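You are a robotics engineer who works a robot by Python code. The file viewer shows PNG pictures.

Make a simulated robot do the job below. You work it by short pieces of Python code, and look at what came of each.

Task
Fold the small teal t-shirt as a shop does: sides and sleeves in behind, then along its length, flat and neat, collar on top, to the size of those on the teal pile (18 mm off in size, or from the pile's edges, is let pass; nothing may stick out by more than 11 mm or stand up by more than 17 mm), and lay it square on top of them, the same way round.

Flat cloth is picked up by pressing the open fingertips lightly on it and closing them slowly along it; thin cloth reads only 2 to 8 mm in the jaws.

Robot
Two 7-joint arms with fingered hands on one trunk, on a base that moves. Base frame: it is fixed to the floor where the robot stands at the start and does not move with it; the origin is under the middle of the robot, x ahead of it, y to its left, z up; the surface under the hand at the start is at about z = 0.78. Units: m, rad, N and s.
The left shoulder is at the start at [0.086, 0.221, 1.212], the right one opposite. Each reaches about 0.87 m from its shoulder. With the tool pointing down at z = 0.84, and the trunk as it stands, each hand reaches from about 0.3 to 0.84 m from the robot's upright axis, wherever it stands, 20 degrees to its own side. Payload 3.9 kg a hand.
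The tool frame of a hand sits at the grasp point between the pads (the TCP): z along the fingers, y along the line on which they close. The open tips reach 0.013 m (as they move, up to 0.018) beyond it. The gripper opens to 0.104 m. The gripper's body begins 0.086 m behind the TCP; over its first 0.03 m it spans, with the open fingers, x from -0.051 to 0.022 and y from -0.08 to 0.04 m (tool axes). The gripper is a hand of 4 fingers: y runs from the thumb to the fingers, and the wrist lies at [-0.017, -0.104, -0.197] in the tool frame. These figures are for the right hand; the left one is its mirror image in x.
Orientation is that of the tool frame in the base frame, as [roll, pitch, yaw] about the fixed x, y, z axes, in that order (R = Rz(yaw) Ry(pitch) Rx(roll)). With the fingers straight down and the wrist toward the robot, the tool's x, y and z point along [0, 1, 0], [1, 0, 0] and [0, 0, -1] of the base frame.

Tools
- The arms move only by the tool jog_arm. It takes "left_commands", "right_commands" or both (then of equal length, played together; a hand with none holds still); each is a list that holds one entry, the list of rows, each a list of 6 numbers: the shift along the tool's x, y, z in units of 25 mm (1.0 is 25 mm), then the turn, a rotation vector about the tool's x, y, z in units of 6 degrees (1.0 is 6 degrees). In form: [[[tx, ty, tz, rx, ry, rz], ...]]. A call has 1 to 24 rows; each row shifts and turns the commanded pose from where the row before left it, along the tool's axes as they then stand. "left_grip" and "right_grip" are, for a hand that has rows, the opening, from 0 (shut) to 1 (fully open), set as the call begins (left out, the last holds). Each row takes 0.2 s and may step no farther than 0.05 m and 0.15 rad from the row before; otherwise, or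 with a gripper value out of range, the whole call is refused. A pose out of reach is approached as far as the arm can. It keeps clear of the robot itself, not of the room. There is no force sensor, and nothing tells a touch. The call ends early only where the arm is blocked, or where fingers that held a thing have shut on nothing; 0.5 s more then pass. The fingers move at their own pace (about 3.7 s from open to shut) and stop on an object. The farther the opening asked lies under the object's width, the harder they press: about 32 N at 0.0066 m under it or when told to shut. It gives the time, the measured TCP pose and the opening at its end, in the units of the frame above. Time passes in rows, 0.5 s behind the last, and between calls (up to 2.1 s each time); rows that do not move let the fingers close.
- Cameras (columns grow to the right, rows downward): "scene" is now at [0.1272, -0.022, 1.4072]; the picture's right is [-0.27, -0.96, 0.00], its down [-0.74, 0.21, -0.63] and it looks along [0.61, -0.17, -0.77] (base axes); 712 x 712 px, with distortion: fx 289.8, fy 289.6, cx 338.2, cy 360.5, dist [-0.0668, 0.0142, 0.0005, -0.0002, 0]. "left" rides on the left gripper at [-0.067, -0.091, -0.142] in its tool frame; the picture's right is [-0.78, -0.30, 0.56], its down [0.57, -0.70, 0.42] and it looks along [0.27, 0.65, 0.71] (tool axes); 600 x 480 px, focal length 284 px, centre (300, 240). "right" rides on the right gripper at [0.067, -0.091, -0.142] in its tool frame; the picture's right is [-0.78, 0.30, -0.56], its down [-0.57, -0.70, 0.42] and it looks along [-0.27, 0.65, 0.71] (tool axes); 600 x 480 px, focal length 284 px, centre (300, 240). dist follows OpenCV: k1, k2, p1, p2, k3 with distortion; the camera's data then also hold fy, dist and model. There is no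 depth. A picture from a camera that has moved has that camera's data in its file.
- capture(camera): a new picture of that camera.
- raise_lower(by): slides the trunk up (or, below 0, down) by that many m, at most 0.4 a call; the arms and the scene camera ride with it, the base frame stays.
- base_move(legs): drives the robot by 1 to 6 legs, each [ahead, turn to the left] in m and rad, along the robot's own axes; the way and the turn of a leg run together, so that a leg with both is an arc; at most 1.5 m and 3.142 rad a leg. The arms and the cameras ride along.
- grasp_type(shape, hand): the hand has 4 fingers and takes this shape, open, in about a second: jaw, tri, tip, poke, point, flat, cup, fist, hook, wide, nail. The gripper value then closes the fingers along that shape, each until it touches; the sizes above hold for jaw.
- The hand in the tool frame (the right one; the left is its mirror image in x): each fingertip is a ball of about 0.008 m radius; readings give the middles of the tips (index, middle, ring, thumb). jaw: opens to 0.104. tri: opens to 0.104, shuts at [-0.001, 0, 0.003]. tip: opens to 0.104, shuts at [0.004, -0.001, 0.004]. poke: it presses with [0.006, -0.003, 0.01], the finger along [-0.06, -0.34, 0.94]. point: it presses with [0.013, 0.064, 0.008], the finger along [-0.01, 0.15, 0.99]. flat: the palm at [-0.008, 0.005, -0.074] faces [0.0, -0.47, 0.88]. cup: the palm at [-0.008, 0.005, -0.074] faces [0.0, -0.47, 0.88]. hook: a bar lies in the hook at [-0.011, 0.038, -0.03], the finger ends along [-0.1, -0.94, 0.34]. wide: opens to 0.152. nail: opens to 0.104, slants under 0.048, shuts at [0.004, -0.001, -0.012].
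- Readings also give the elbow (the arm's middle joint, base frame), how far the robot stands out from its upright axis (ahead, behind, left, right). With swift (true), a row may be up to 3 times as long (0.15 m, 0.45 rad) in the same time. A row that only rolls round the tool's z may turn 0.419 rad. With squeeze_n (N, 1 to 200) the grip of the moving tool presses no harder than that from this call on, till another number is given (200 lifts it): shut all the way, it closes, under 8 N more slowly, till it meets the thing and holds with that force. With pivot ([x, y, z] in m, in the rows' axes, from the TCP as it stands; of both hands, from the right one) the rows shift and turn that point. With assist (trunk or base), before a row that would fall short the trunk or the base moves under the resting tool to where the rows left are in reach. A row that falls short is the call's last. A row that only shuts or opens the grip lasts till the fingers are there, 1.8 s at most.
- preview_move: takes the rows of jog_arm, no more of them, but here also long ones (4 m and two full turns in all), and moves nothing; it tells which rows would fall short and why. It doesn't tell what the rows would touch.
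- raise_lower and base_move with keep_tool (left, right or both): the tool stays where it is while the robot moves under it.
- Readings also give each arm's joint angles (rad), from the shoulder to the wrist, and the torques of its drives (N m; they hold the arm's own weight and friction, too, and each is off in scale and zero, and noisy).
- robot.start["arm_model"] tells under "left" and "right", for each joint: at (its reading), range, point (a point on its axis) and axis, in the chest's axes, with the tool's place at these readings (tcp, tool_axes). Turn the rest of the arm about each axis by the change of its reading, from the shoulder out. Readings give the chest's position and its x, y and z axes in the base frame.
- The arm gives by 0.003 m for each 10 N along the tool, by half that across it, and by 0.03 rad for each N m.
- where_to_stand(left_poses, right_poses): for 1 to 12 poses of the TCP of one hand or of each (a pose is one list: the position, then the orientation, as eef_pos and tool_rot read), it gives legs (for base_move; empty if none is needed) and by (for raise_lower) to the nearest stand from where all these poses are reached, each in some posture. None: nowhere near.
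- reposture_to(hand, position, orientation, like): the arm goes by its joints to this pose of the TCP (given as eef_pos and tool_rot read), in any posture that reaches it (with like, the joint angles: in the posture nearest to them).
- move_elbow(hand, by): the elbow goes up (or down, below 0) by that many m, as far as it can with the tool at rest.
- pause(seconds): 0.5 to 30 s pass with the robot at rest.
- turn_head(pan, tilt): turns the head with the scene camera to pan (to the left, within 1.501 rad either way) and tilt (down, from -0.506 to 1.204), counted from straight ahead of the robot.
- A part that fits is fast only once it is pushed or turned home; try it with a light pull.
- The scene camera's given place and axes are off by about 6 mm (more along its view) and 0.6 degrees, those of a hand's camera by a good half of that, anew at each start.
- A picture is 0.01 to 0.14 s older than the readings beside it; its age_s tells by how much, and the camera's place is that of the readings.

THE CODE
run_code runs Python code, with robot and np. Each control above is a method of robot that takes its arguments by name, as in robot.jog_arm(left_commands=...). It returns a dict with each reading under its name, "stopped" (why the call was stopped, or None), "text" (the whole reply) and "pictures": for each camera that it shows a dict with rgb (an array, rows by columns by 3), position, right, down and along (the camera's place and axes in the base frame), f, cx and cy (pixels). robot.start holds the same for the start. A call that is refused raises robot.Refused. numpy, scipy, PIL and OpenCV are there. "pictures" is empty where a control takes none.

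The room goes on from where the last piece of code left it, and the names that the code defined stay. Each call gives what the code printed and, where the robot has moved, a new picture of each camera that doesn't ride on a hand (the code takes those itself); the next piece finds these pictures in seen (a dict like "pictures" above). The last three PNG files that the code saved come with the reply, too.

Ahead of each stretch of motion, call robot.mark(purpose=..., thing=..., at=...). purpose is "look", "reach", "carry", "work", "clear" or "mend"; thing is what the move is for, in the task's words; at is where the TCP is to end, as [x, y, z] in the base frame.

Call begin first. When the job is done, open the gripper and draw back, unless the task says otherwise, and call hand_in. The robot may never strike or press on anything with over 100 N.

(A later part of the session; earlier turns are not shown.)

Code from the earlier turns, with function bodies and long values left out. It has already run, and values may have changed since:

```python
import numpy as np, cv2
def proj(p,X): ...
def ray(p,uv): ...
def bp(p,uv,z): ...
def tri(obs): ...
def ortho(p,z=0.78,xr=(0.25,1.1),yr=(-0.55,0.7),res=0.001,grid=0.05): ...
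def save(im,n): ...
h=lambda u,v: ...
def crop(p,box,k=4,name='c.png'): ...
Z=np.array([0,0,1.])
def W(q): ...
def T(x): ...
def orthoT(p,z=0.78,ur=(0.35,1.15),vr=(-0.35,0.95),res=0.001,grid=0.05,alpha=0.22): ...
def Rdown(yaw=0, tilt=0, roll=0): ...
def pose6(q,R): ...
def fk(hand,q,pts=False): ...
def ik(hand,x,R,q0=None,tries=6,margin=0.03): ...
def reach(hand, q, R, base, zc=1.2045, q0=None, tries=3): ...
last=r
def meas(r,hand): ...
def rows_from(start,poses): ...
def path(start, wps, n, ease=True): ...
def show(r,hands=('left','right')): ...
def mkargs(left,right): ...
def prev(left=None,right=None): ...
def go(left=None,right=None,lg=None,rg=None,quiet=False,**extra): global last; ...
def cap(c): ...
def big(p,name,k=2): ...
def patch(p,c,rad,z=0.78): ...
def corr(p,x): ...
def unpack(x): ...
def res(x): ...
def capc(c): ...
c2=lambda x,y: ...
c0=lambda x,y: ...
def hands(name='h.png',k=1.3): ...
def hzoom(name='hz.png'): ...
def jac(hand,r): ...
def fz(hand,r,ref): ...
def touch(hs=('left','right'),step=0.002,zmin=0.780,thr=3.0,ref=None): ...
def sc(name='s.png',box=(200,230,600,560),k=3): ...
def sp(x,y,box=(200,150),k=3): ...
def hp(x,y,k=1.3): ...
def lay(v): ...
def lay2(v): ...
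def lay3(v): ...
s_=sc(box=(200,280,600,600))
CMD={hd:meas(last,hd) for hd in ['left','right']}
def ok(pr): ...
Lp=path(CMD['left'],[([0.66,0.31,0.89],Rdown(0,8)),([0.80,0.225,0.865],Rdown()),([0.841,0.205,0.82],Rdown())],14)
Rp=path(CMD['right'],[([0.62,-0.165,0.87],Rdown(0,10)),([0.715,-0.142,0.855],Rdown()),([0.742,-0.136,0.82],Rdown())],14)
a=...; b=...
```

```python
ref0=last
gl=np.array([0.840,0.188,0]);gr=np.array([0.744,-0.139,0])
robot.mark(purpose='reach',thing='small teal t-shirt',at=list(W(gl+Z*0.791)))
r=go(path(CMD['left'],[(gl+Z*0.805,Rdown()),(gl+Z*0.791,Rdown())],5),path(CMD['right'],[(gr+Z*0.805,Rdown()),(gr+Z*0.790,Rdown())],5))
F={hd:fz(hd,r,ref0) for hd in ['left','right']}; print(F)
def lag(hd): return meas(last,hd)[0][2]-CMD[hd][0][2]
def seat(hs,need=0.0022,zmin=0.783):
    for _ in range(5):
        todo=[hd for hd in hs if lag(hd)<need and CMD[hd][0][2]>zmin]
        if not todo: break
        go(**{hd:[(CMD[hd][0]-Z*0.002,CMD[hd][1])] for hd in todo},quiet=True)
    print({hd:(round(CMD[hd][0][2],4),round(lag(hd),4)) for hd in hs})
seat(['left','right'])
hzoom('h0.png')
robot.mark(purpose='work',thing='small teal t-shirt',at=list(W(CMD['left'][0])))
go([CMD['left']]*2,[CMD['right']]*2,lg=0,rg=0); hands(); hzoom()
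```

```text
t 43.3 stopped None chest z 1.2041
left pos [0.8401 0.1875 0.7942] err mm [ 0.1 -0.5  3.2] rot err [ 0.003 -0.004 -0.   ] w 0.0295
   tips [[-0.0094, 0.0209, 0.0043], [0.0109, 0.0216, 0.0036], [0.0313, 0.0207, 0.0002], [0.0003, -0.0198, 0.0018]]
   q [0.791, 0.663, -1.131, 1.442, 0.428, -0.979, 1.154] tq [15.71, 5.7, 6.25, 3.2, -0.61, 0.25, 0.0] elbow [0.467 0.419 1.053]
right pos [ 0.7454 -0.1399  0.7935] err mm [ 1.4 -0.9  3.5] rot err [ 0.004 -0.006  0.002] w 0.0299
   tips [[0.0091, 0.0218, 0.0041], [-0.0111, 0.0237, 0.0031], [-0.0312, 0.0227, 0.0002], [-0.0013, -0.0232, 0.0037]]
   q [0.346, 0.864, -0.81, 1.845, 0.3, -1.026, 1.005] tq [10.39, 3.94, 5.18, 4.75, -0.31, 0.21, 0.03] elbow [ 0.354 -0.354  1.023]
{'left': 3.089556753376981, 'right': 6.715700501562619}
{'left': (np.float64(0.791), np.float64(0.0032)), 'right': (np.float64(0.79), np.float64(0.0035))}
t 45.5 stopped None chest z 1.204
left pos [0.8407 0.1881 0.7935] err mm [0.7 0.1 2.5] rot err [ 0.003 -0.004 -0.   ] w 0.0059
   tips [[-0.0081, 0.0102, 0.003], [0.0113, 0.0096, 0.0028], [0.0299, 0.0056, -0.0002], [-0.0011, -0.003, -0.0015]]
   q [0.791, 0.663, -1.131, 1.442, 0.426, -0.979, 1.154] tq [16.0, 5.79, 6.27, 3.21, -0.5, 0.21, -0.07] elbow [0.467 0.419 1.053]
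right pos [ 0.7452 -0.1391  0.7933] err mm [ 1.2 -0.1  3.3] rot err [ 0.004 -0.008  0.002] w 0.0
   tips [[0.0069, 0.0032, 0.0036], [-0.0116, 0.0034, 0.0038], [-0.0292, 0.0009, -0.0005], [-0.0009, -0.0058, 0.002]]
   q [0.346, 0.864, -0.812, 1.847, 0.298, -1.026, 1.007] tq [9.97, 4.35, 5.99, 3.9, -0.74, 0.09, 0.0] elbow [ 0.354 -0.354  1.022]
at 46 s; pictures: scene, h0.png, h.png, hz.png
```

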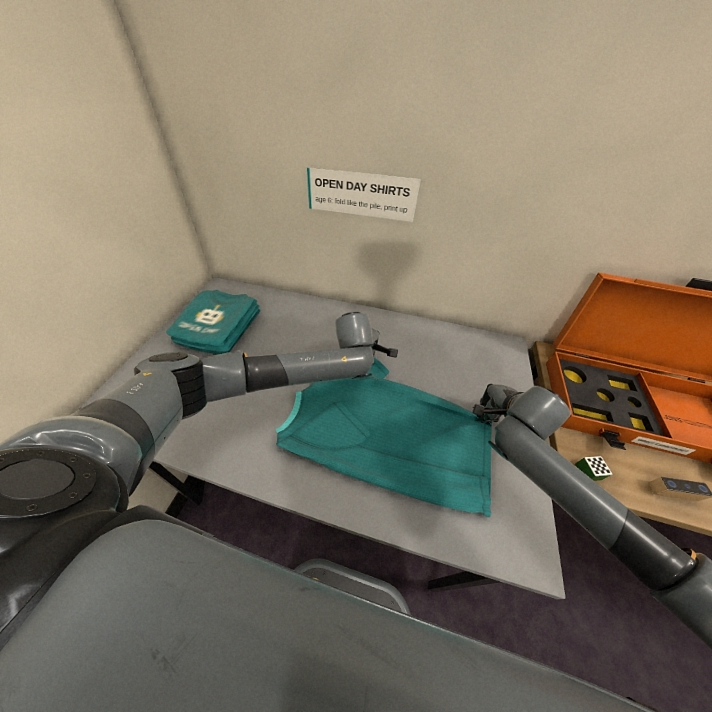

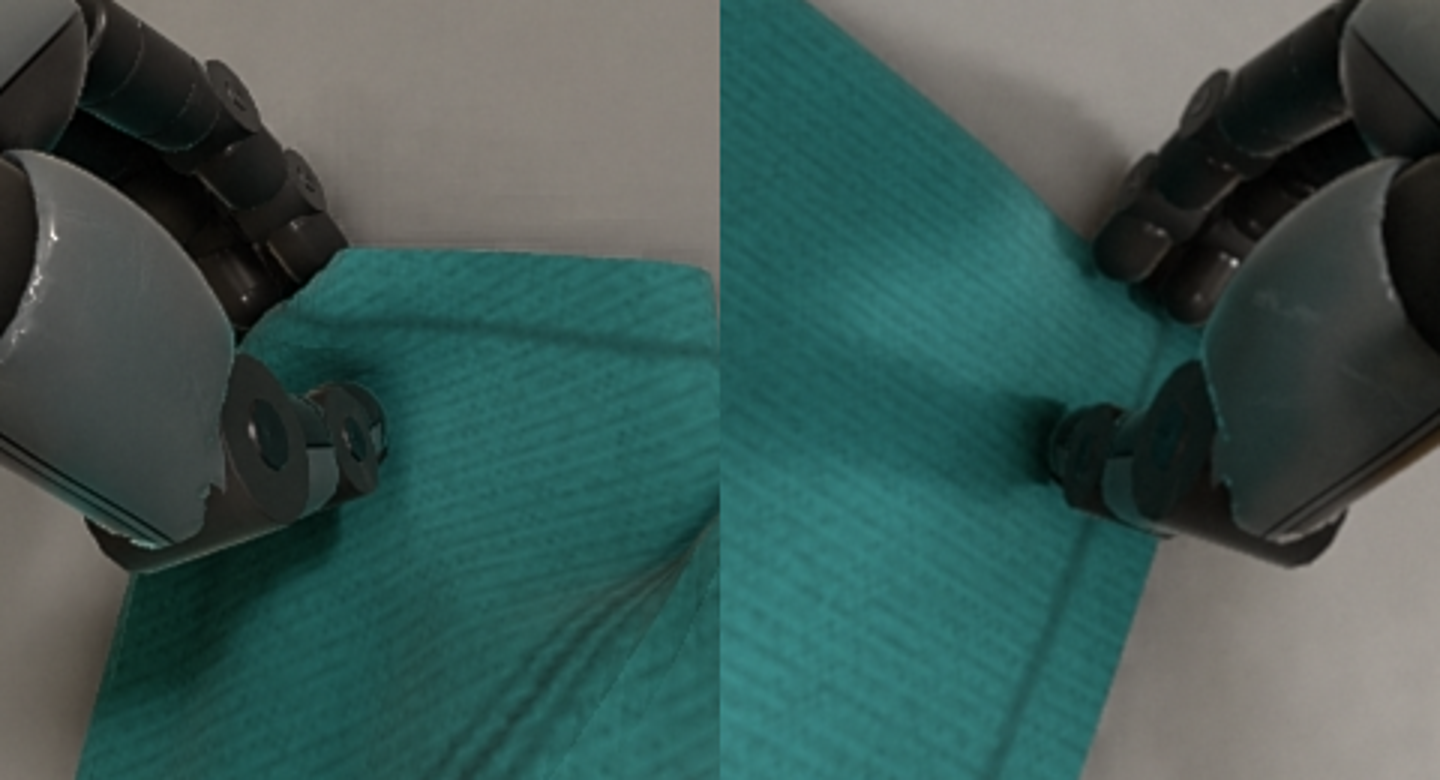

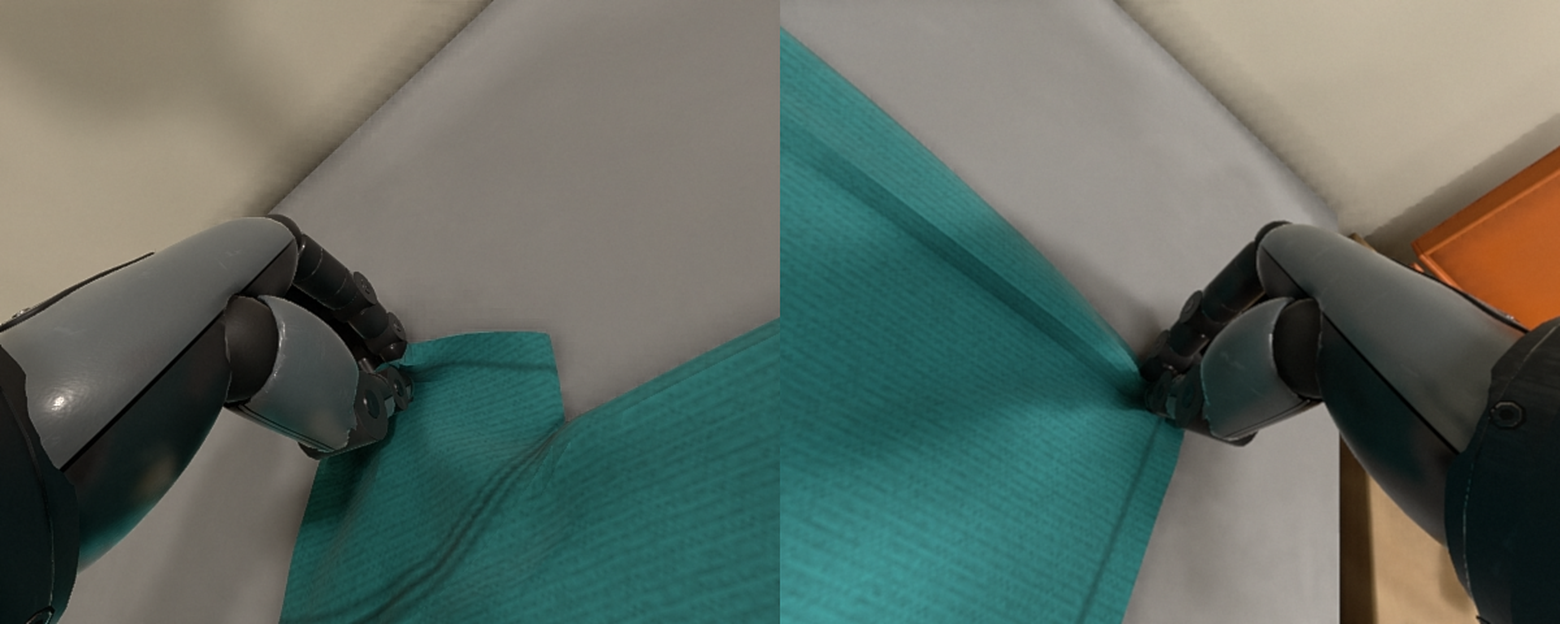

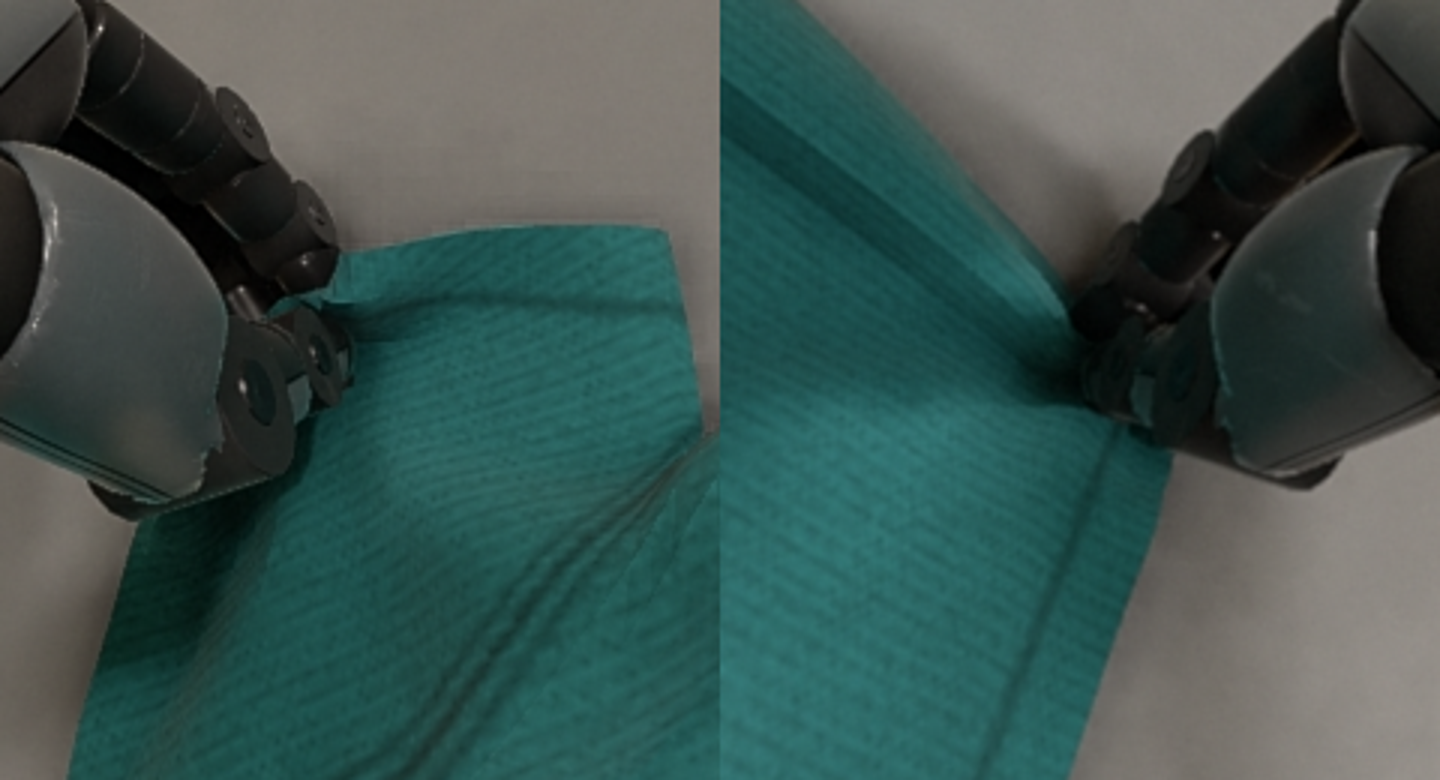

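```python
def ot(p,z,ur,vr,res=0.0005,grid=0.02,alpha=0.15):
    im=orthoT(p,z,ur,vr,res,0); ov=im.copy()
    gu=np.arange(np.ceil(ur[0]/grid)*grid,ur[1],grid); gv=np.arange(np.ceil(vr[0]/grid)*grid,vr[1],grid)
    for x in gu: r=int(round((ur[1]-x)/res)); cv2.line(ov,(0,r),(im.shape[1],r),(255,255,0),1)
    for y in gv: c=int(round((vr[1]-y)/res)); cv2.line(ov,(c,0),(c,im.shape[0]),(255,255,0),1)
    im=cv2.addWeighted(im,1-alpha,ov,alpha,0)
    for x in gu: r=int(round((ur[1]-x)/res)); cv2.putText(im,f'{x:.2f}',(2,r+4),0,0.4,(255,255,0),1)
    for y in gv: c=int(round((vr[1]-y)/res)); cv2.putText(im,f'{y*100:.0f}',(c-8,12),0,0.4,(255,255,0),1)
    return im
def view(z=0.785,ur=(0.45,0.9),vr=(-0.25,0.4),name='o.png',res=0.0005):
    p=capc('scene'); save(ot(p,z,ur,vr,res),name); return p
s_=view()
```

```text
at 46 s; pictures: o.png
```

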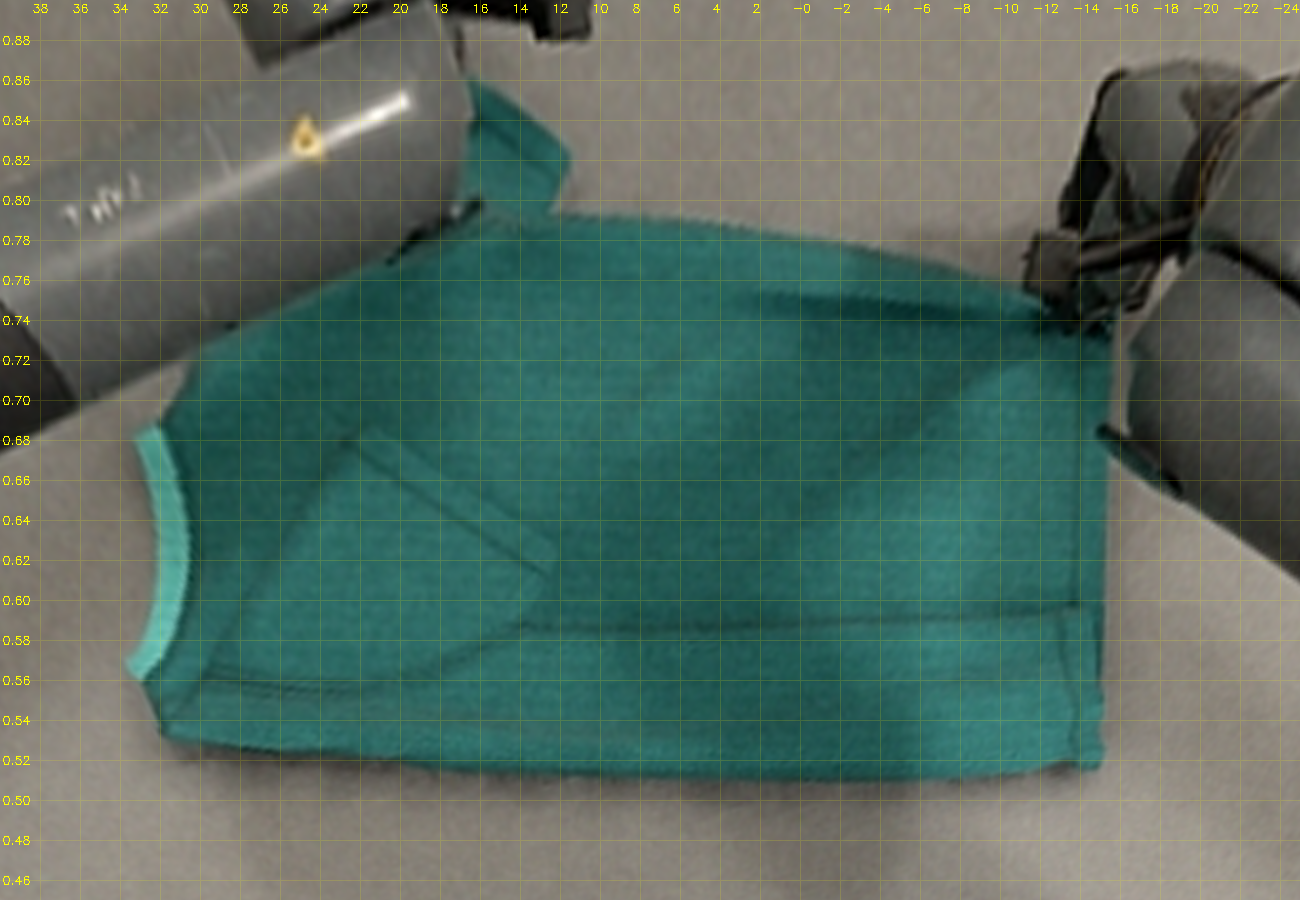

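```python
Lp=[];Rp=[]
n=16
for i in range(1,n+1):
    t=i/n; t=0.5*t+0.5*(0.5-0.5*np.cos(np.pi*t)); th=t*np.radians(150)
    rl=0.118+0.012*t
    Lp.append((np.array([0.722+rl*np.cos(th),0.188+0.026*min(1,t*1.5),0.793+0.105*np.sin(th)]),Rdown(0,22*t)))
    Rp.append((np.array([0.708+(0.036+0.004*t)*np.cos(th),-0.139+0.002*t,0.793+0.036*np.sin(th)]),Rdown(0,22*t)))
if ok(prev(Lp,Rp)):
    robot.mark(purpose='work',thing='small teal t-shirt',at=list(W(Lp[-1][0])))
    go(Lp,Rp); hands(); s_=view()
```

```text
every row is in reach
left fingertips at the last pose, as now bent (base frame): [[0.654, -0.039, 0.847], [0.66, -0.021, 0.847], [0.662, -0.001, 0.848], [0.643, -0.027, 0.846]]
right fingertips at the last pose, as now bent (base frame): [[0.582, -0.373, 0.808], [0.576, -0.39, 0.808], [0.566, -0.405, 0.811], [0.571, -0.377, 0.806]]
t 49.5 stopped None chest z 1.205
left pos [0.6106 0.2134 0.8461] err mm [ 1.2 -0.6  0.6] rot err [ 0.001 -0.005  0.001] w 0.0013
   tips [[-0.0089, 0.0113, 0.005], [0.0113, 0.0092, 0.0038], [0.0294, 0.0025, 0.0002], [-0.0011, -0.0029, -0.0001]]
   q [0.171, 1.112, -1.18, 2.29, -0.567, -1.169, 1.677] tq [5.79, 7.01, 4.45, 5.91, -0.81, -0.15, -0.07] elbow [0.298 0.537 1.058]
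right pos [ 0.6739 -0.1379  0.8102] err mm [ 0.6 -0.9 -0.8] rot err [ 0.002  0.001 -0.   ] w 0.0
   tips [[0.0069, 0.0032, 0.0036], [-0.0116, 0.0034, 0.0038], [-0.0292, 0.0009, -0.0005], [-0.0024, -0.0059, 0.0015]]
   q [-0.105, 0.883, -0.719, 2.046, -0.478, -0.796, 1.356] tq [6.93, 3.87, 5.89, 8.02, -0.87, 0.16, 0.04] elbow [ 0.235 -0.365  1.006]
at 50 s; pictures: scene, h.png, o.png
```

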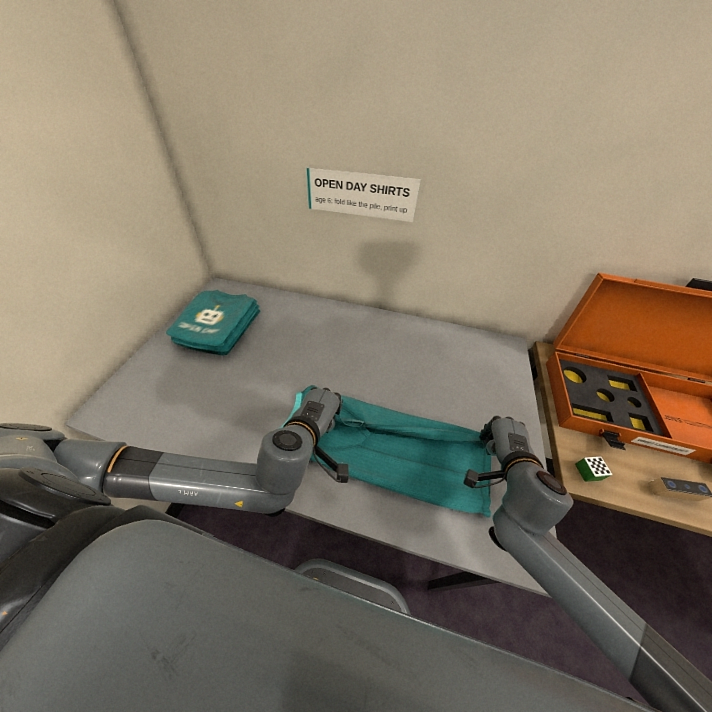

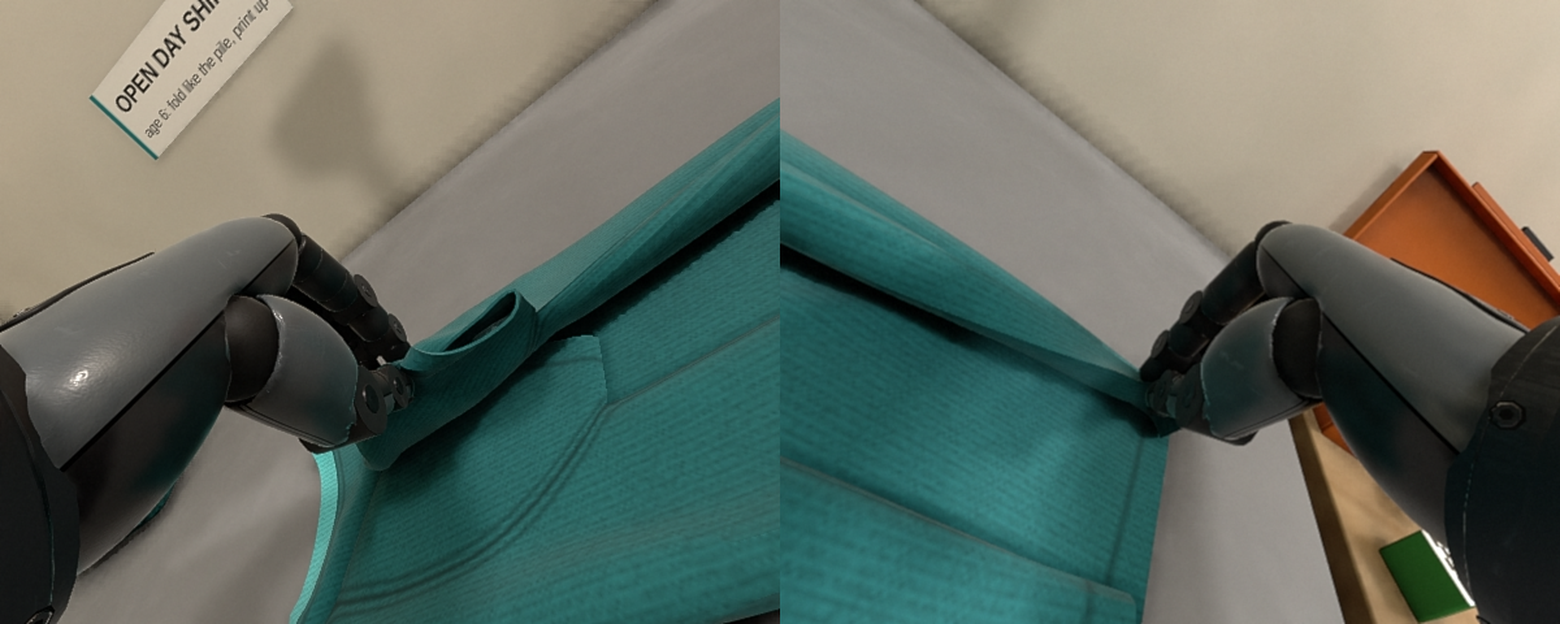

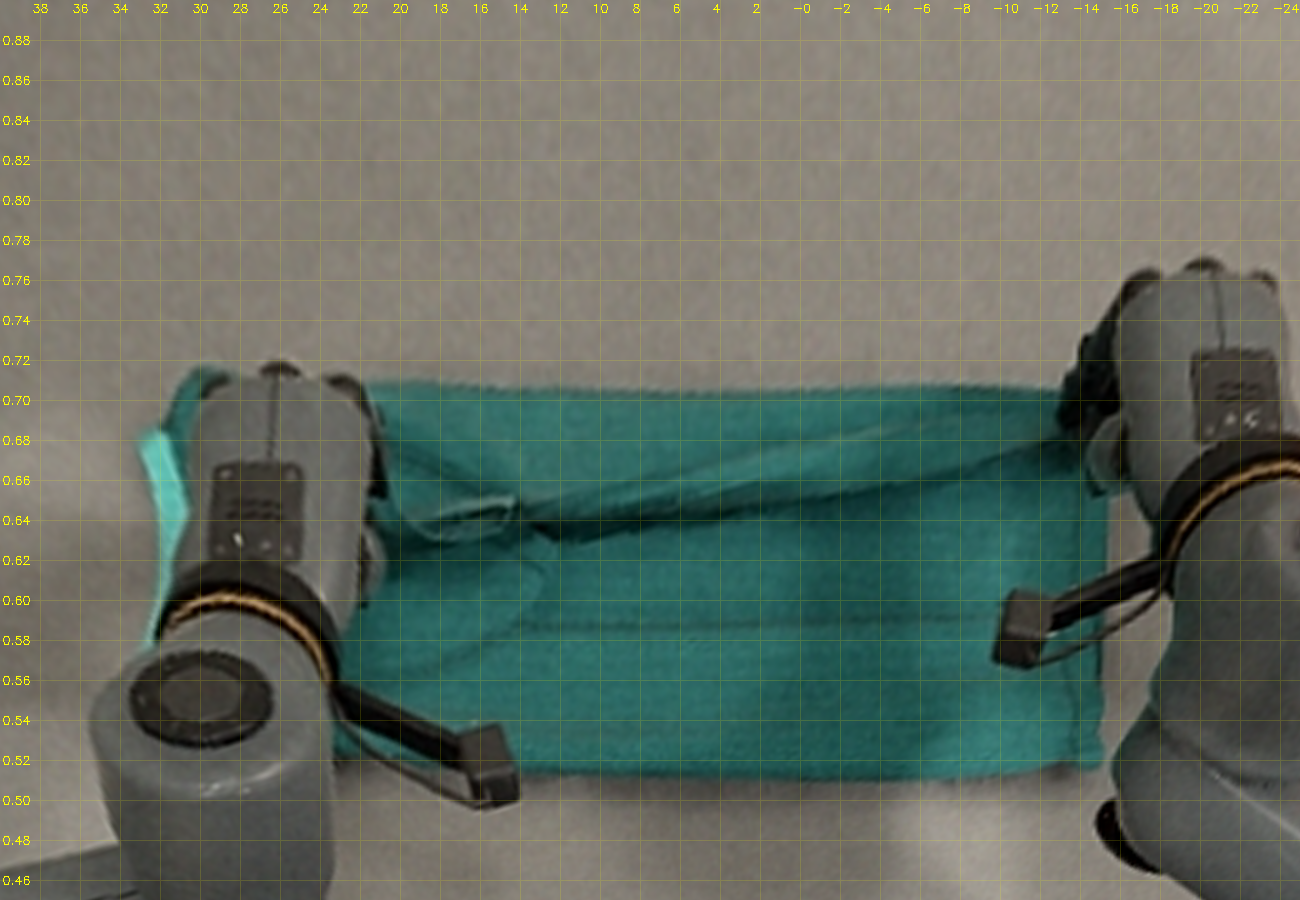

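```python
Lp=path(CMD['left'],[([0.628,0.203,0.842],Rdown(0,23)),([0.625,0.200,0.825],Rdown(0,25))],6)
Rp=path(CMD['right'],[([0.675,-0.136,0.804],Rdown(0,25))],6)
robot.mark(purpose='work',thing='small teal t-shirt',at=list(W(Lp[-1][0])))
go(Lp,Rp); hands(); s_=view()
```

```text
t 51.5 stopped None chest z 1.2047
left pos [0.6259 0.1996 0.8257] err mm [ 0.9 -0.4  0.7] rot err [ 0.002 -0.     0.003] w 0.0013
   tips [[-0.0089, 0.0113, 0.005], [0.0113, 0.0092, 0.0038], [0.0294, 0.0025, 0.0002], [-0.0005, -0.0025, 0.0004]]
   q [0.201, 1.018, -1.215, 2.166, -0.646, -1.155, 1.717] tq [6.43, 5.03, 4.18, 5.99, -0.96, -0.2, 0.02] elbow [0.307 0.52  1.036]
right pos [ 0.6757 -0.1371  0.8034] err mm [ 0.7 -1.1 -0.6] rot err [ 0.     0.002 -0.004] w 0.0
   tips [[0.0069, 0.0032, 0.0036], [-0.0116, 0.0034, 0.0038], [-0.0292, 0.0009, -0.0005], [-0.0024, -0.0059, 0.0015]]
   q [-0.138, 0.836, -0.703, 1.991, -0.607, -0.744, 1.417] tq [5.91, 3.35, 5.01, 8.08, -0.83, 0.17, 0.09] elbow [ 0.226 -0.356  0.996]
at 51 s; pictures: scene, h.png, o.png
```

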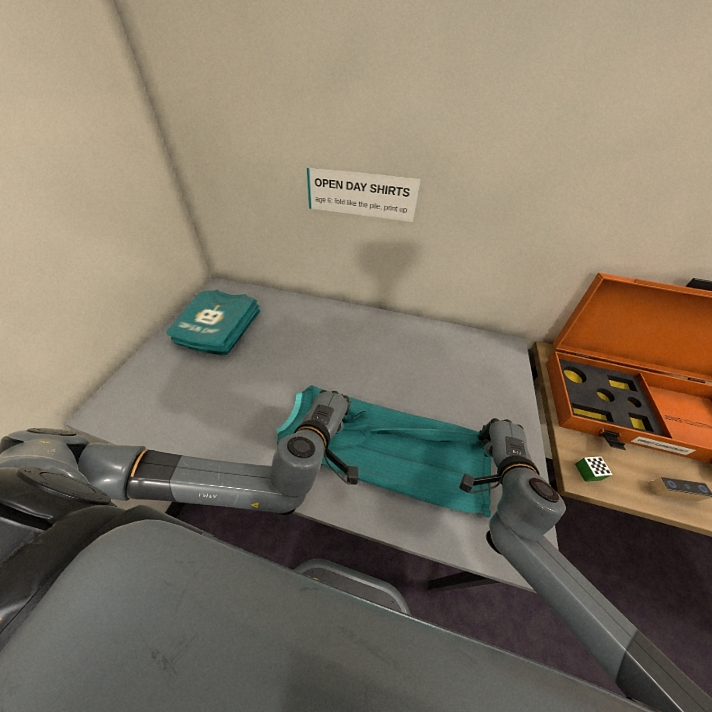

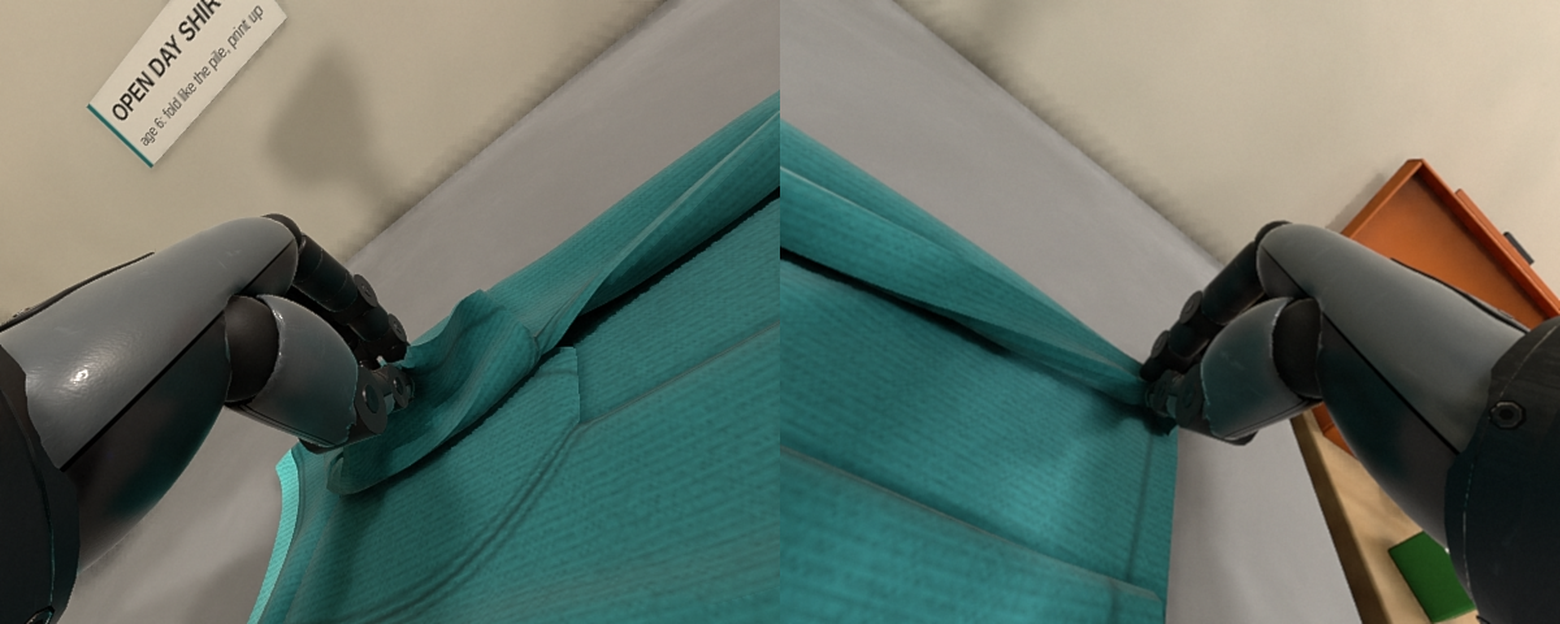

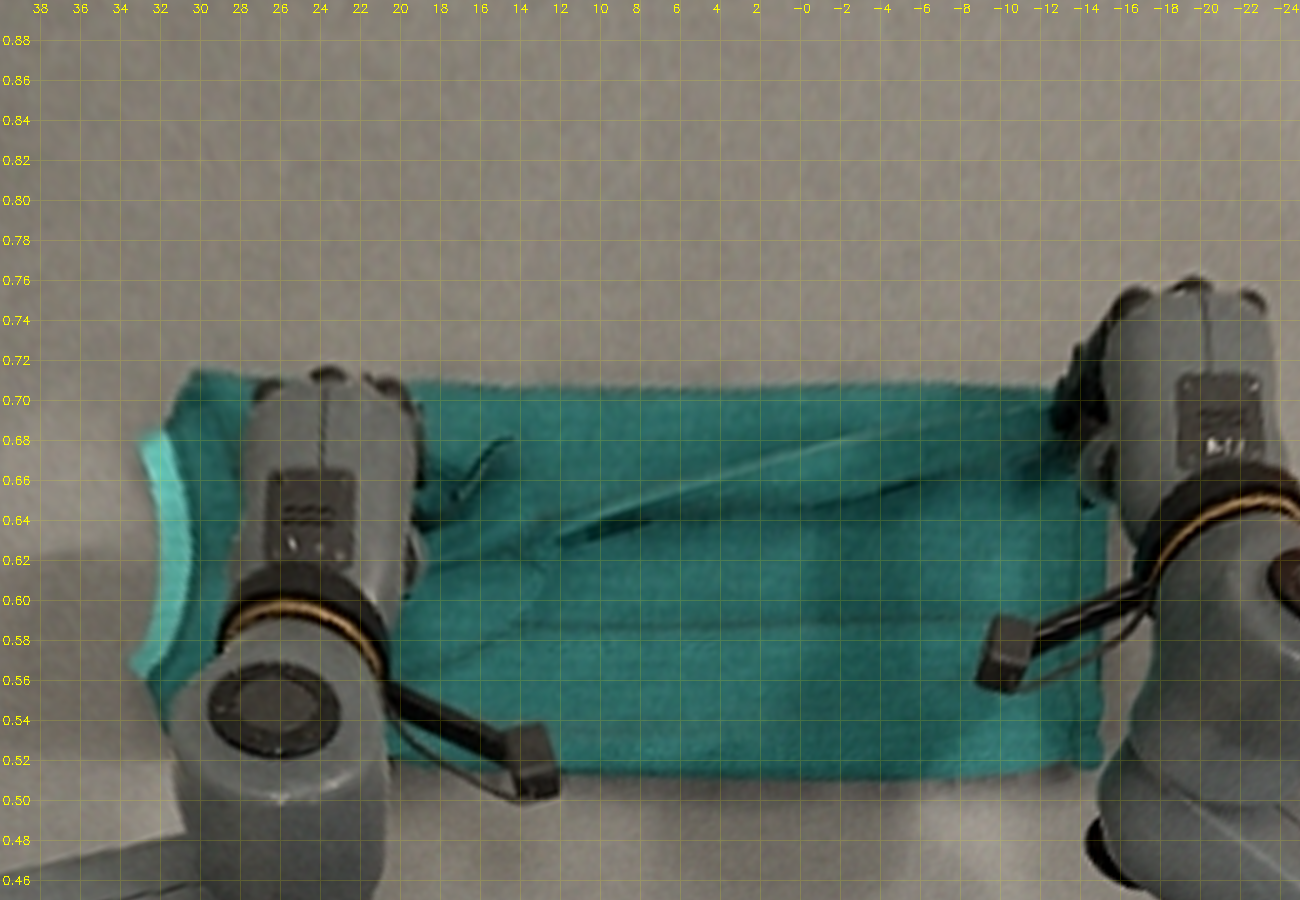

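```python
Lp=path(CMD['left'],[([0.68,0.203,0.895],Rdown(0,15)),([0.735,0.203,0.925],Rdown(0,8)),([0.75,0.203,0.91],Rdown(0,8))],11)
Rp=path(CMD['right'],[([0.695,-0.137,0.82],Rdown(0,15)),([0.715,-0.137,0.826],Rdown(0,10)),([0.722,-0.137,0.822],Rdown(0,10))],11)
Lq=path(Lp[-1],[([0.722,0.204,0.922],Rdown(0,10)),([0.69,0.206,0.897],Rdown(0,15)),([0.64,0.210,0.848],Rdown(0,22)),([0.618,0.212,0.826],Rdown(0,25))],13)
Rq=path(Rp[-1],[([0.71,-0.137,0.826],Rdown(0,12)),([0.695,-0.137,0.818],Rdown(0,18)),([0.68,-0.137,0.806],Rdown(0,25))],13)
if ok(prev(Lp+Lq,Rp+Rq)):
    robot.mark(purpose='mend',thing='small teal t-shirt',at=list(W(Lq[-1][0])))
    go(Lp+Lq,Rp+Rq); hands(); s_=view()
```

```text
every row is in reach
left fingertips at the last pose, as now bent (base frame): [[0.661, -0.044, 0.828], [0.667, -0.026, 0.827], [0.667, -0.005, 0.828], [0.652, -0.032, 0.826]]
right fingertips at the last pose, as now bent (base frame): [[0.588, -0.375, 0.803], [0.582, -0.392, 0.804], [0.571, -0.407, 0.806], [0.576, -0.38, 0.801]]
t 56.7 stopped None chest z 1.2042
left pos [0.6193 0.2117 0.8264] err mm [ 1.3 -0.3  0.4] rot err [0.004 0.002 0.001] w 0.0011
   tips [[-0.0089, 0.0113, 0.005], [0.0113, 0.0092, 0.0038], [0.0301, 0.0021, -0.0004], [-0.0003, -0.0014, -0.0003]]
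   q [0.15, 1.056, -1.18, 2.19, -0.663, -1.127, 1.719] tq [5.91, 6.01, 4.27, 6.3, -0.79, -0.29, -0.07] elbow [0.295 0.528 1.042]
right pos [ 0.6807 -0.1383  0.8056] err mm [ 0.7 -1.3 -0.4] rot err [ 0.    -0.     0.004] w 0.0
   tips [[0.0069, 0.0032, 0.0036], [-0.0116, 0.0034, 0.0038], [-0.0292, 0.0009, -0.0005], [-0.0024, -0.0059, 0.0015]]
   q [-0.119, 0.848, -0.705, 1.988, -0.588, -0.74, 1.415] tq [5.78, 3.4, 5.48, 7.9, -0.95, 0.07, 0.09] elbow [ 0.231 -0.358  0.998]
at 58 s; pictures: scene, h.png, o.png
```

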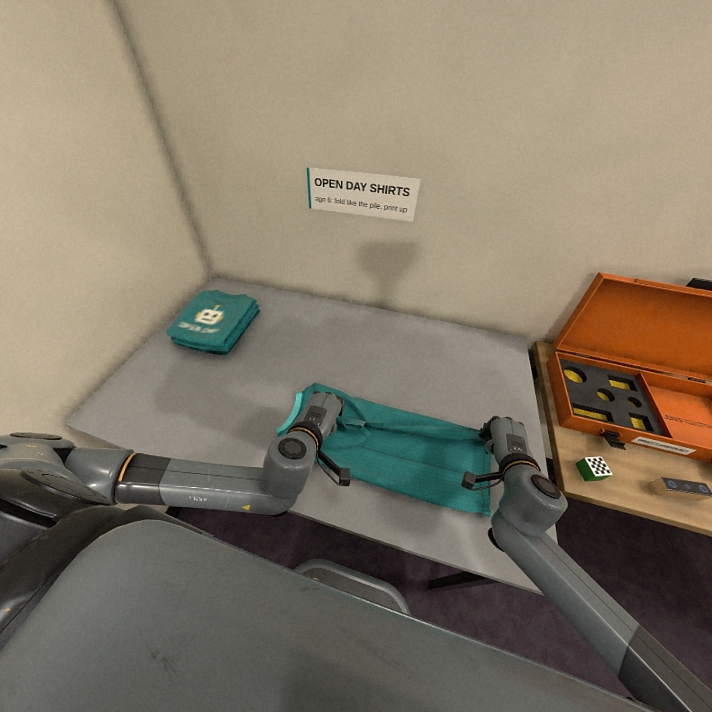

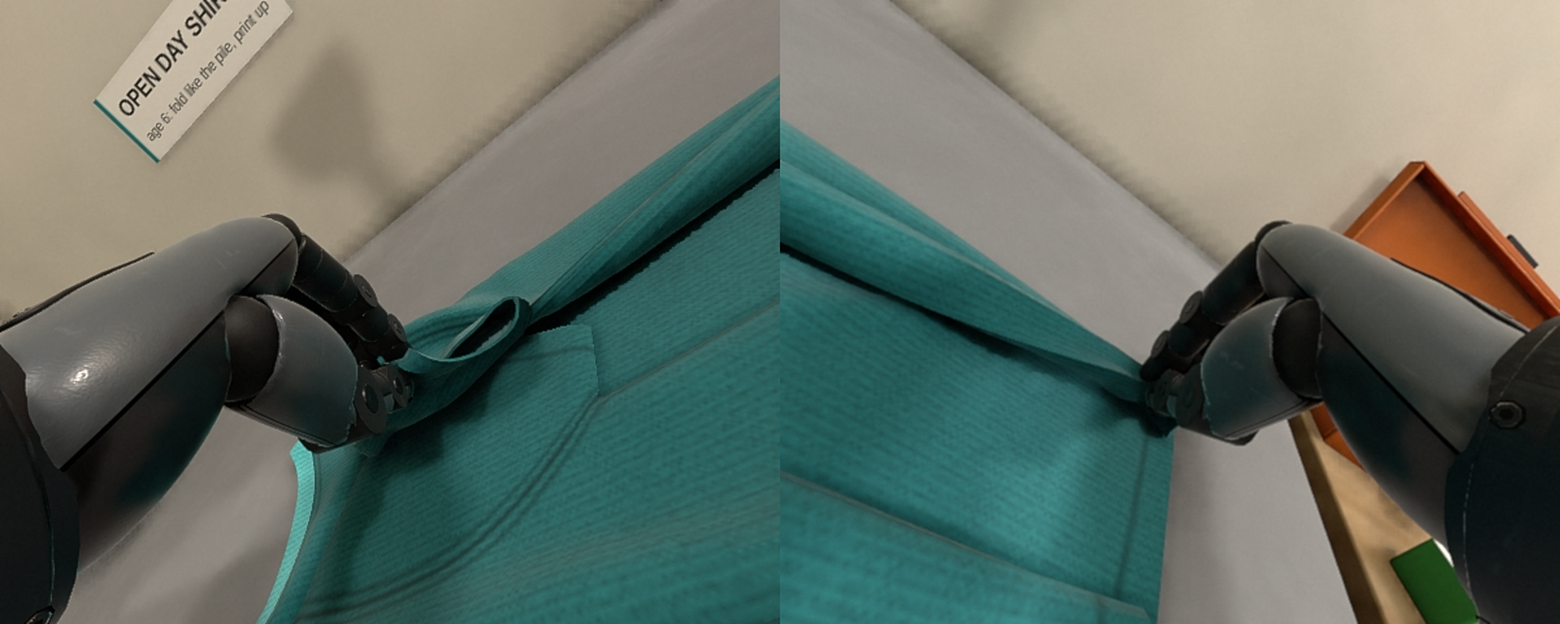

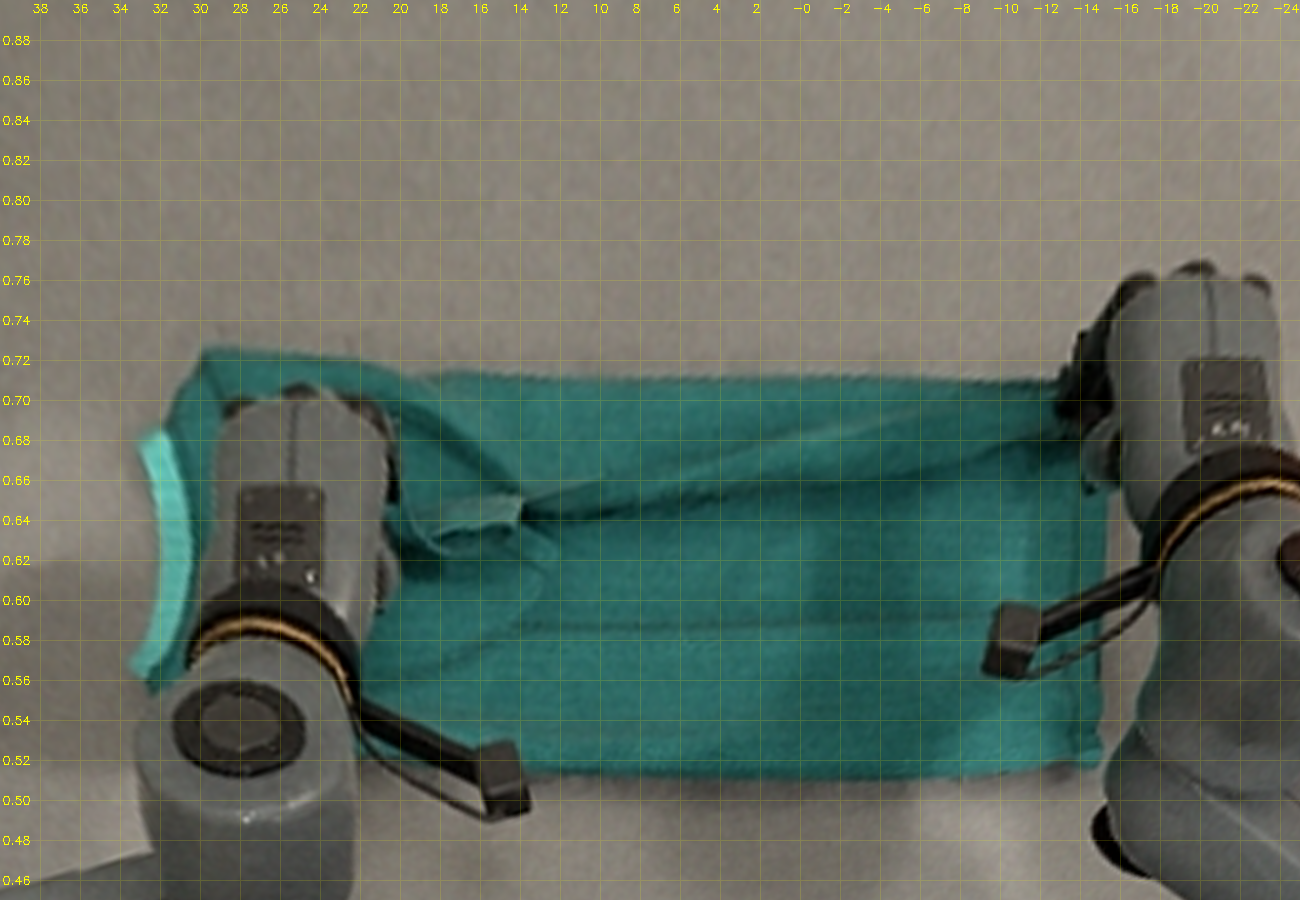

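```python
Lp=path(CMD['left'],[([0.60,0.215,0.812],Rdown(0,28)),([0.586,0.217,0.806],Rdown(0,30))],6)
Rp=path(CMD['right'],[([0.676,-0.138,0.804],Rdown(0,30))],6)
if ok(prev(Lp,Rp)):
    robot.mark(purpose='work',thing='small teal t-shirt',at=list(W(Lp[-1][0])))
    go(Lp,Rp); hands(); s_=view()
```

```text
every row is in reach
left fingertips at the last pose, as now bent (base frame): [[0.634, -0.027, 0.809], [0.639, -0.009, 0.808], [0.638, 0.012, 0.808], [0.624, -0.015, 0.806]]
right fingertips at the last pose, as now bent (base frame): [[0.584, -0.375, 0.802], [0.578, -0.392, 0.802], [0.567, -0.407, 0.804], [0.573, -0.38, 0.799]]
t 61.0 stopped None chest z 1.2053
left pos [0.5868 0.2165 0.8059] err mm [ 0.8 -0.5 -0.1] rot err [ 0.005 -0.003 -0.001] w 0.001
   tips [[-0.0085, 0.0113, 0.0048], [0.0113, 0.0092, 0.0038], [0.0301, 0.0021, -0.0004], [-0.0003, -0.0014, -0.0003]]
   q [0.059, 1.059, -1.234, 2.124, -0.93, -1.127, 1.885] tq [4.27, 5.86, 3.13, 5.73, -0.65, -0.47, -0.04] elbow [0.27 0.53 1.04]
right pos [ 0.6766 -0.1392  0.8033] err mm [ 0.6 -1.2 -0.7] rot err [-0.001  0.     0.001] w 0.0
   tips [[0.0069, 0.0032, 0.0036], [-0.0116, 0.0034, 0.0038], [-0.0292, 0.0009, -0.0005], [-0.0024, -0.0059, 0.0015]]
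   q [-0.192, 0.789, -0.66, 1.936, -0.81, -0.656, 1.536] tq [5.65, 3.53, 5.42, 8.08, -0.61, -0.16, 0.04] elbow [ 0.21  -0.346  0.989]
at 61 s; pictures: scene, h.png, o.png
```

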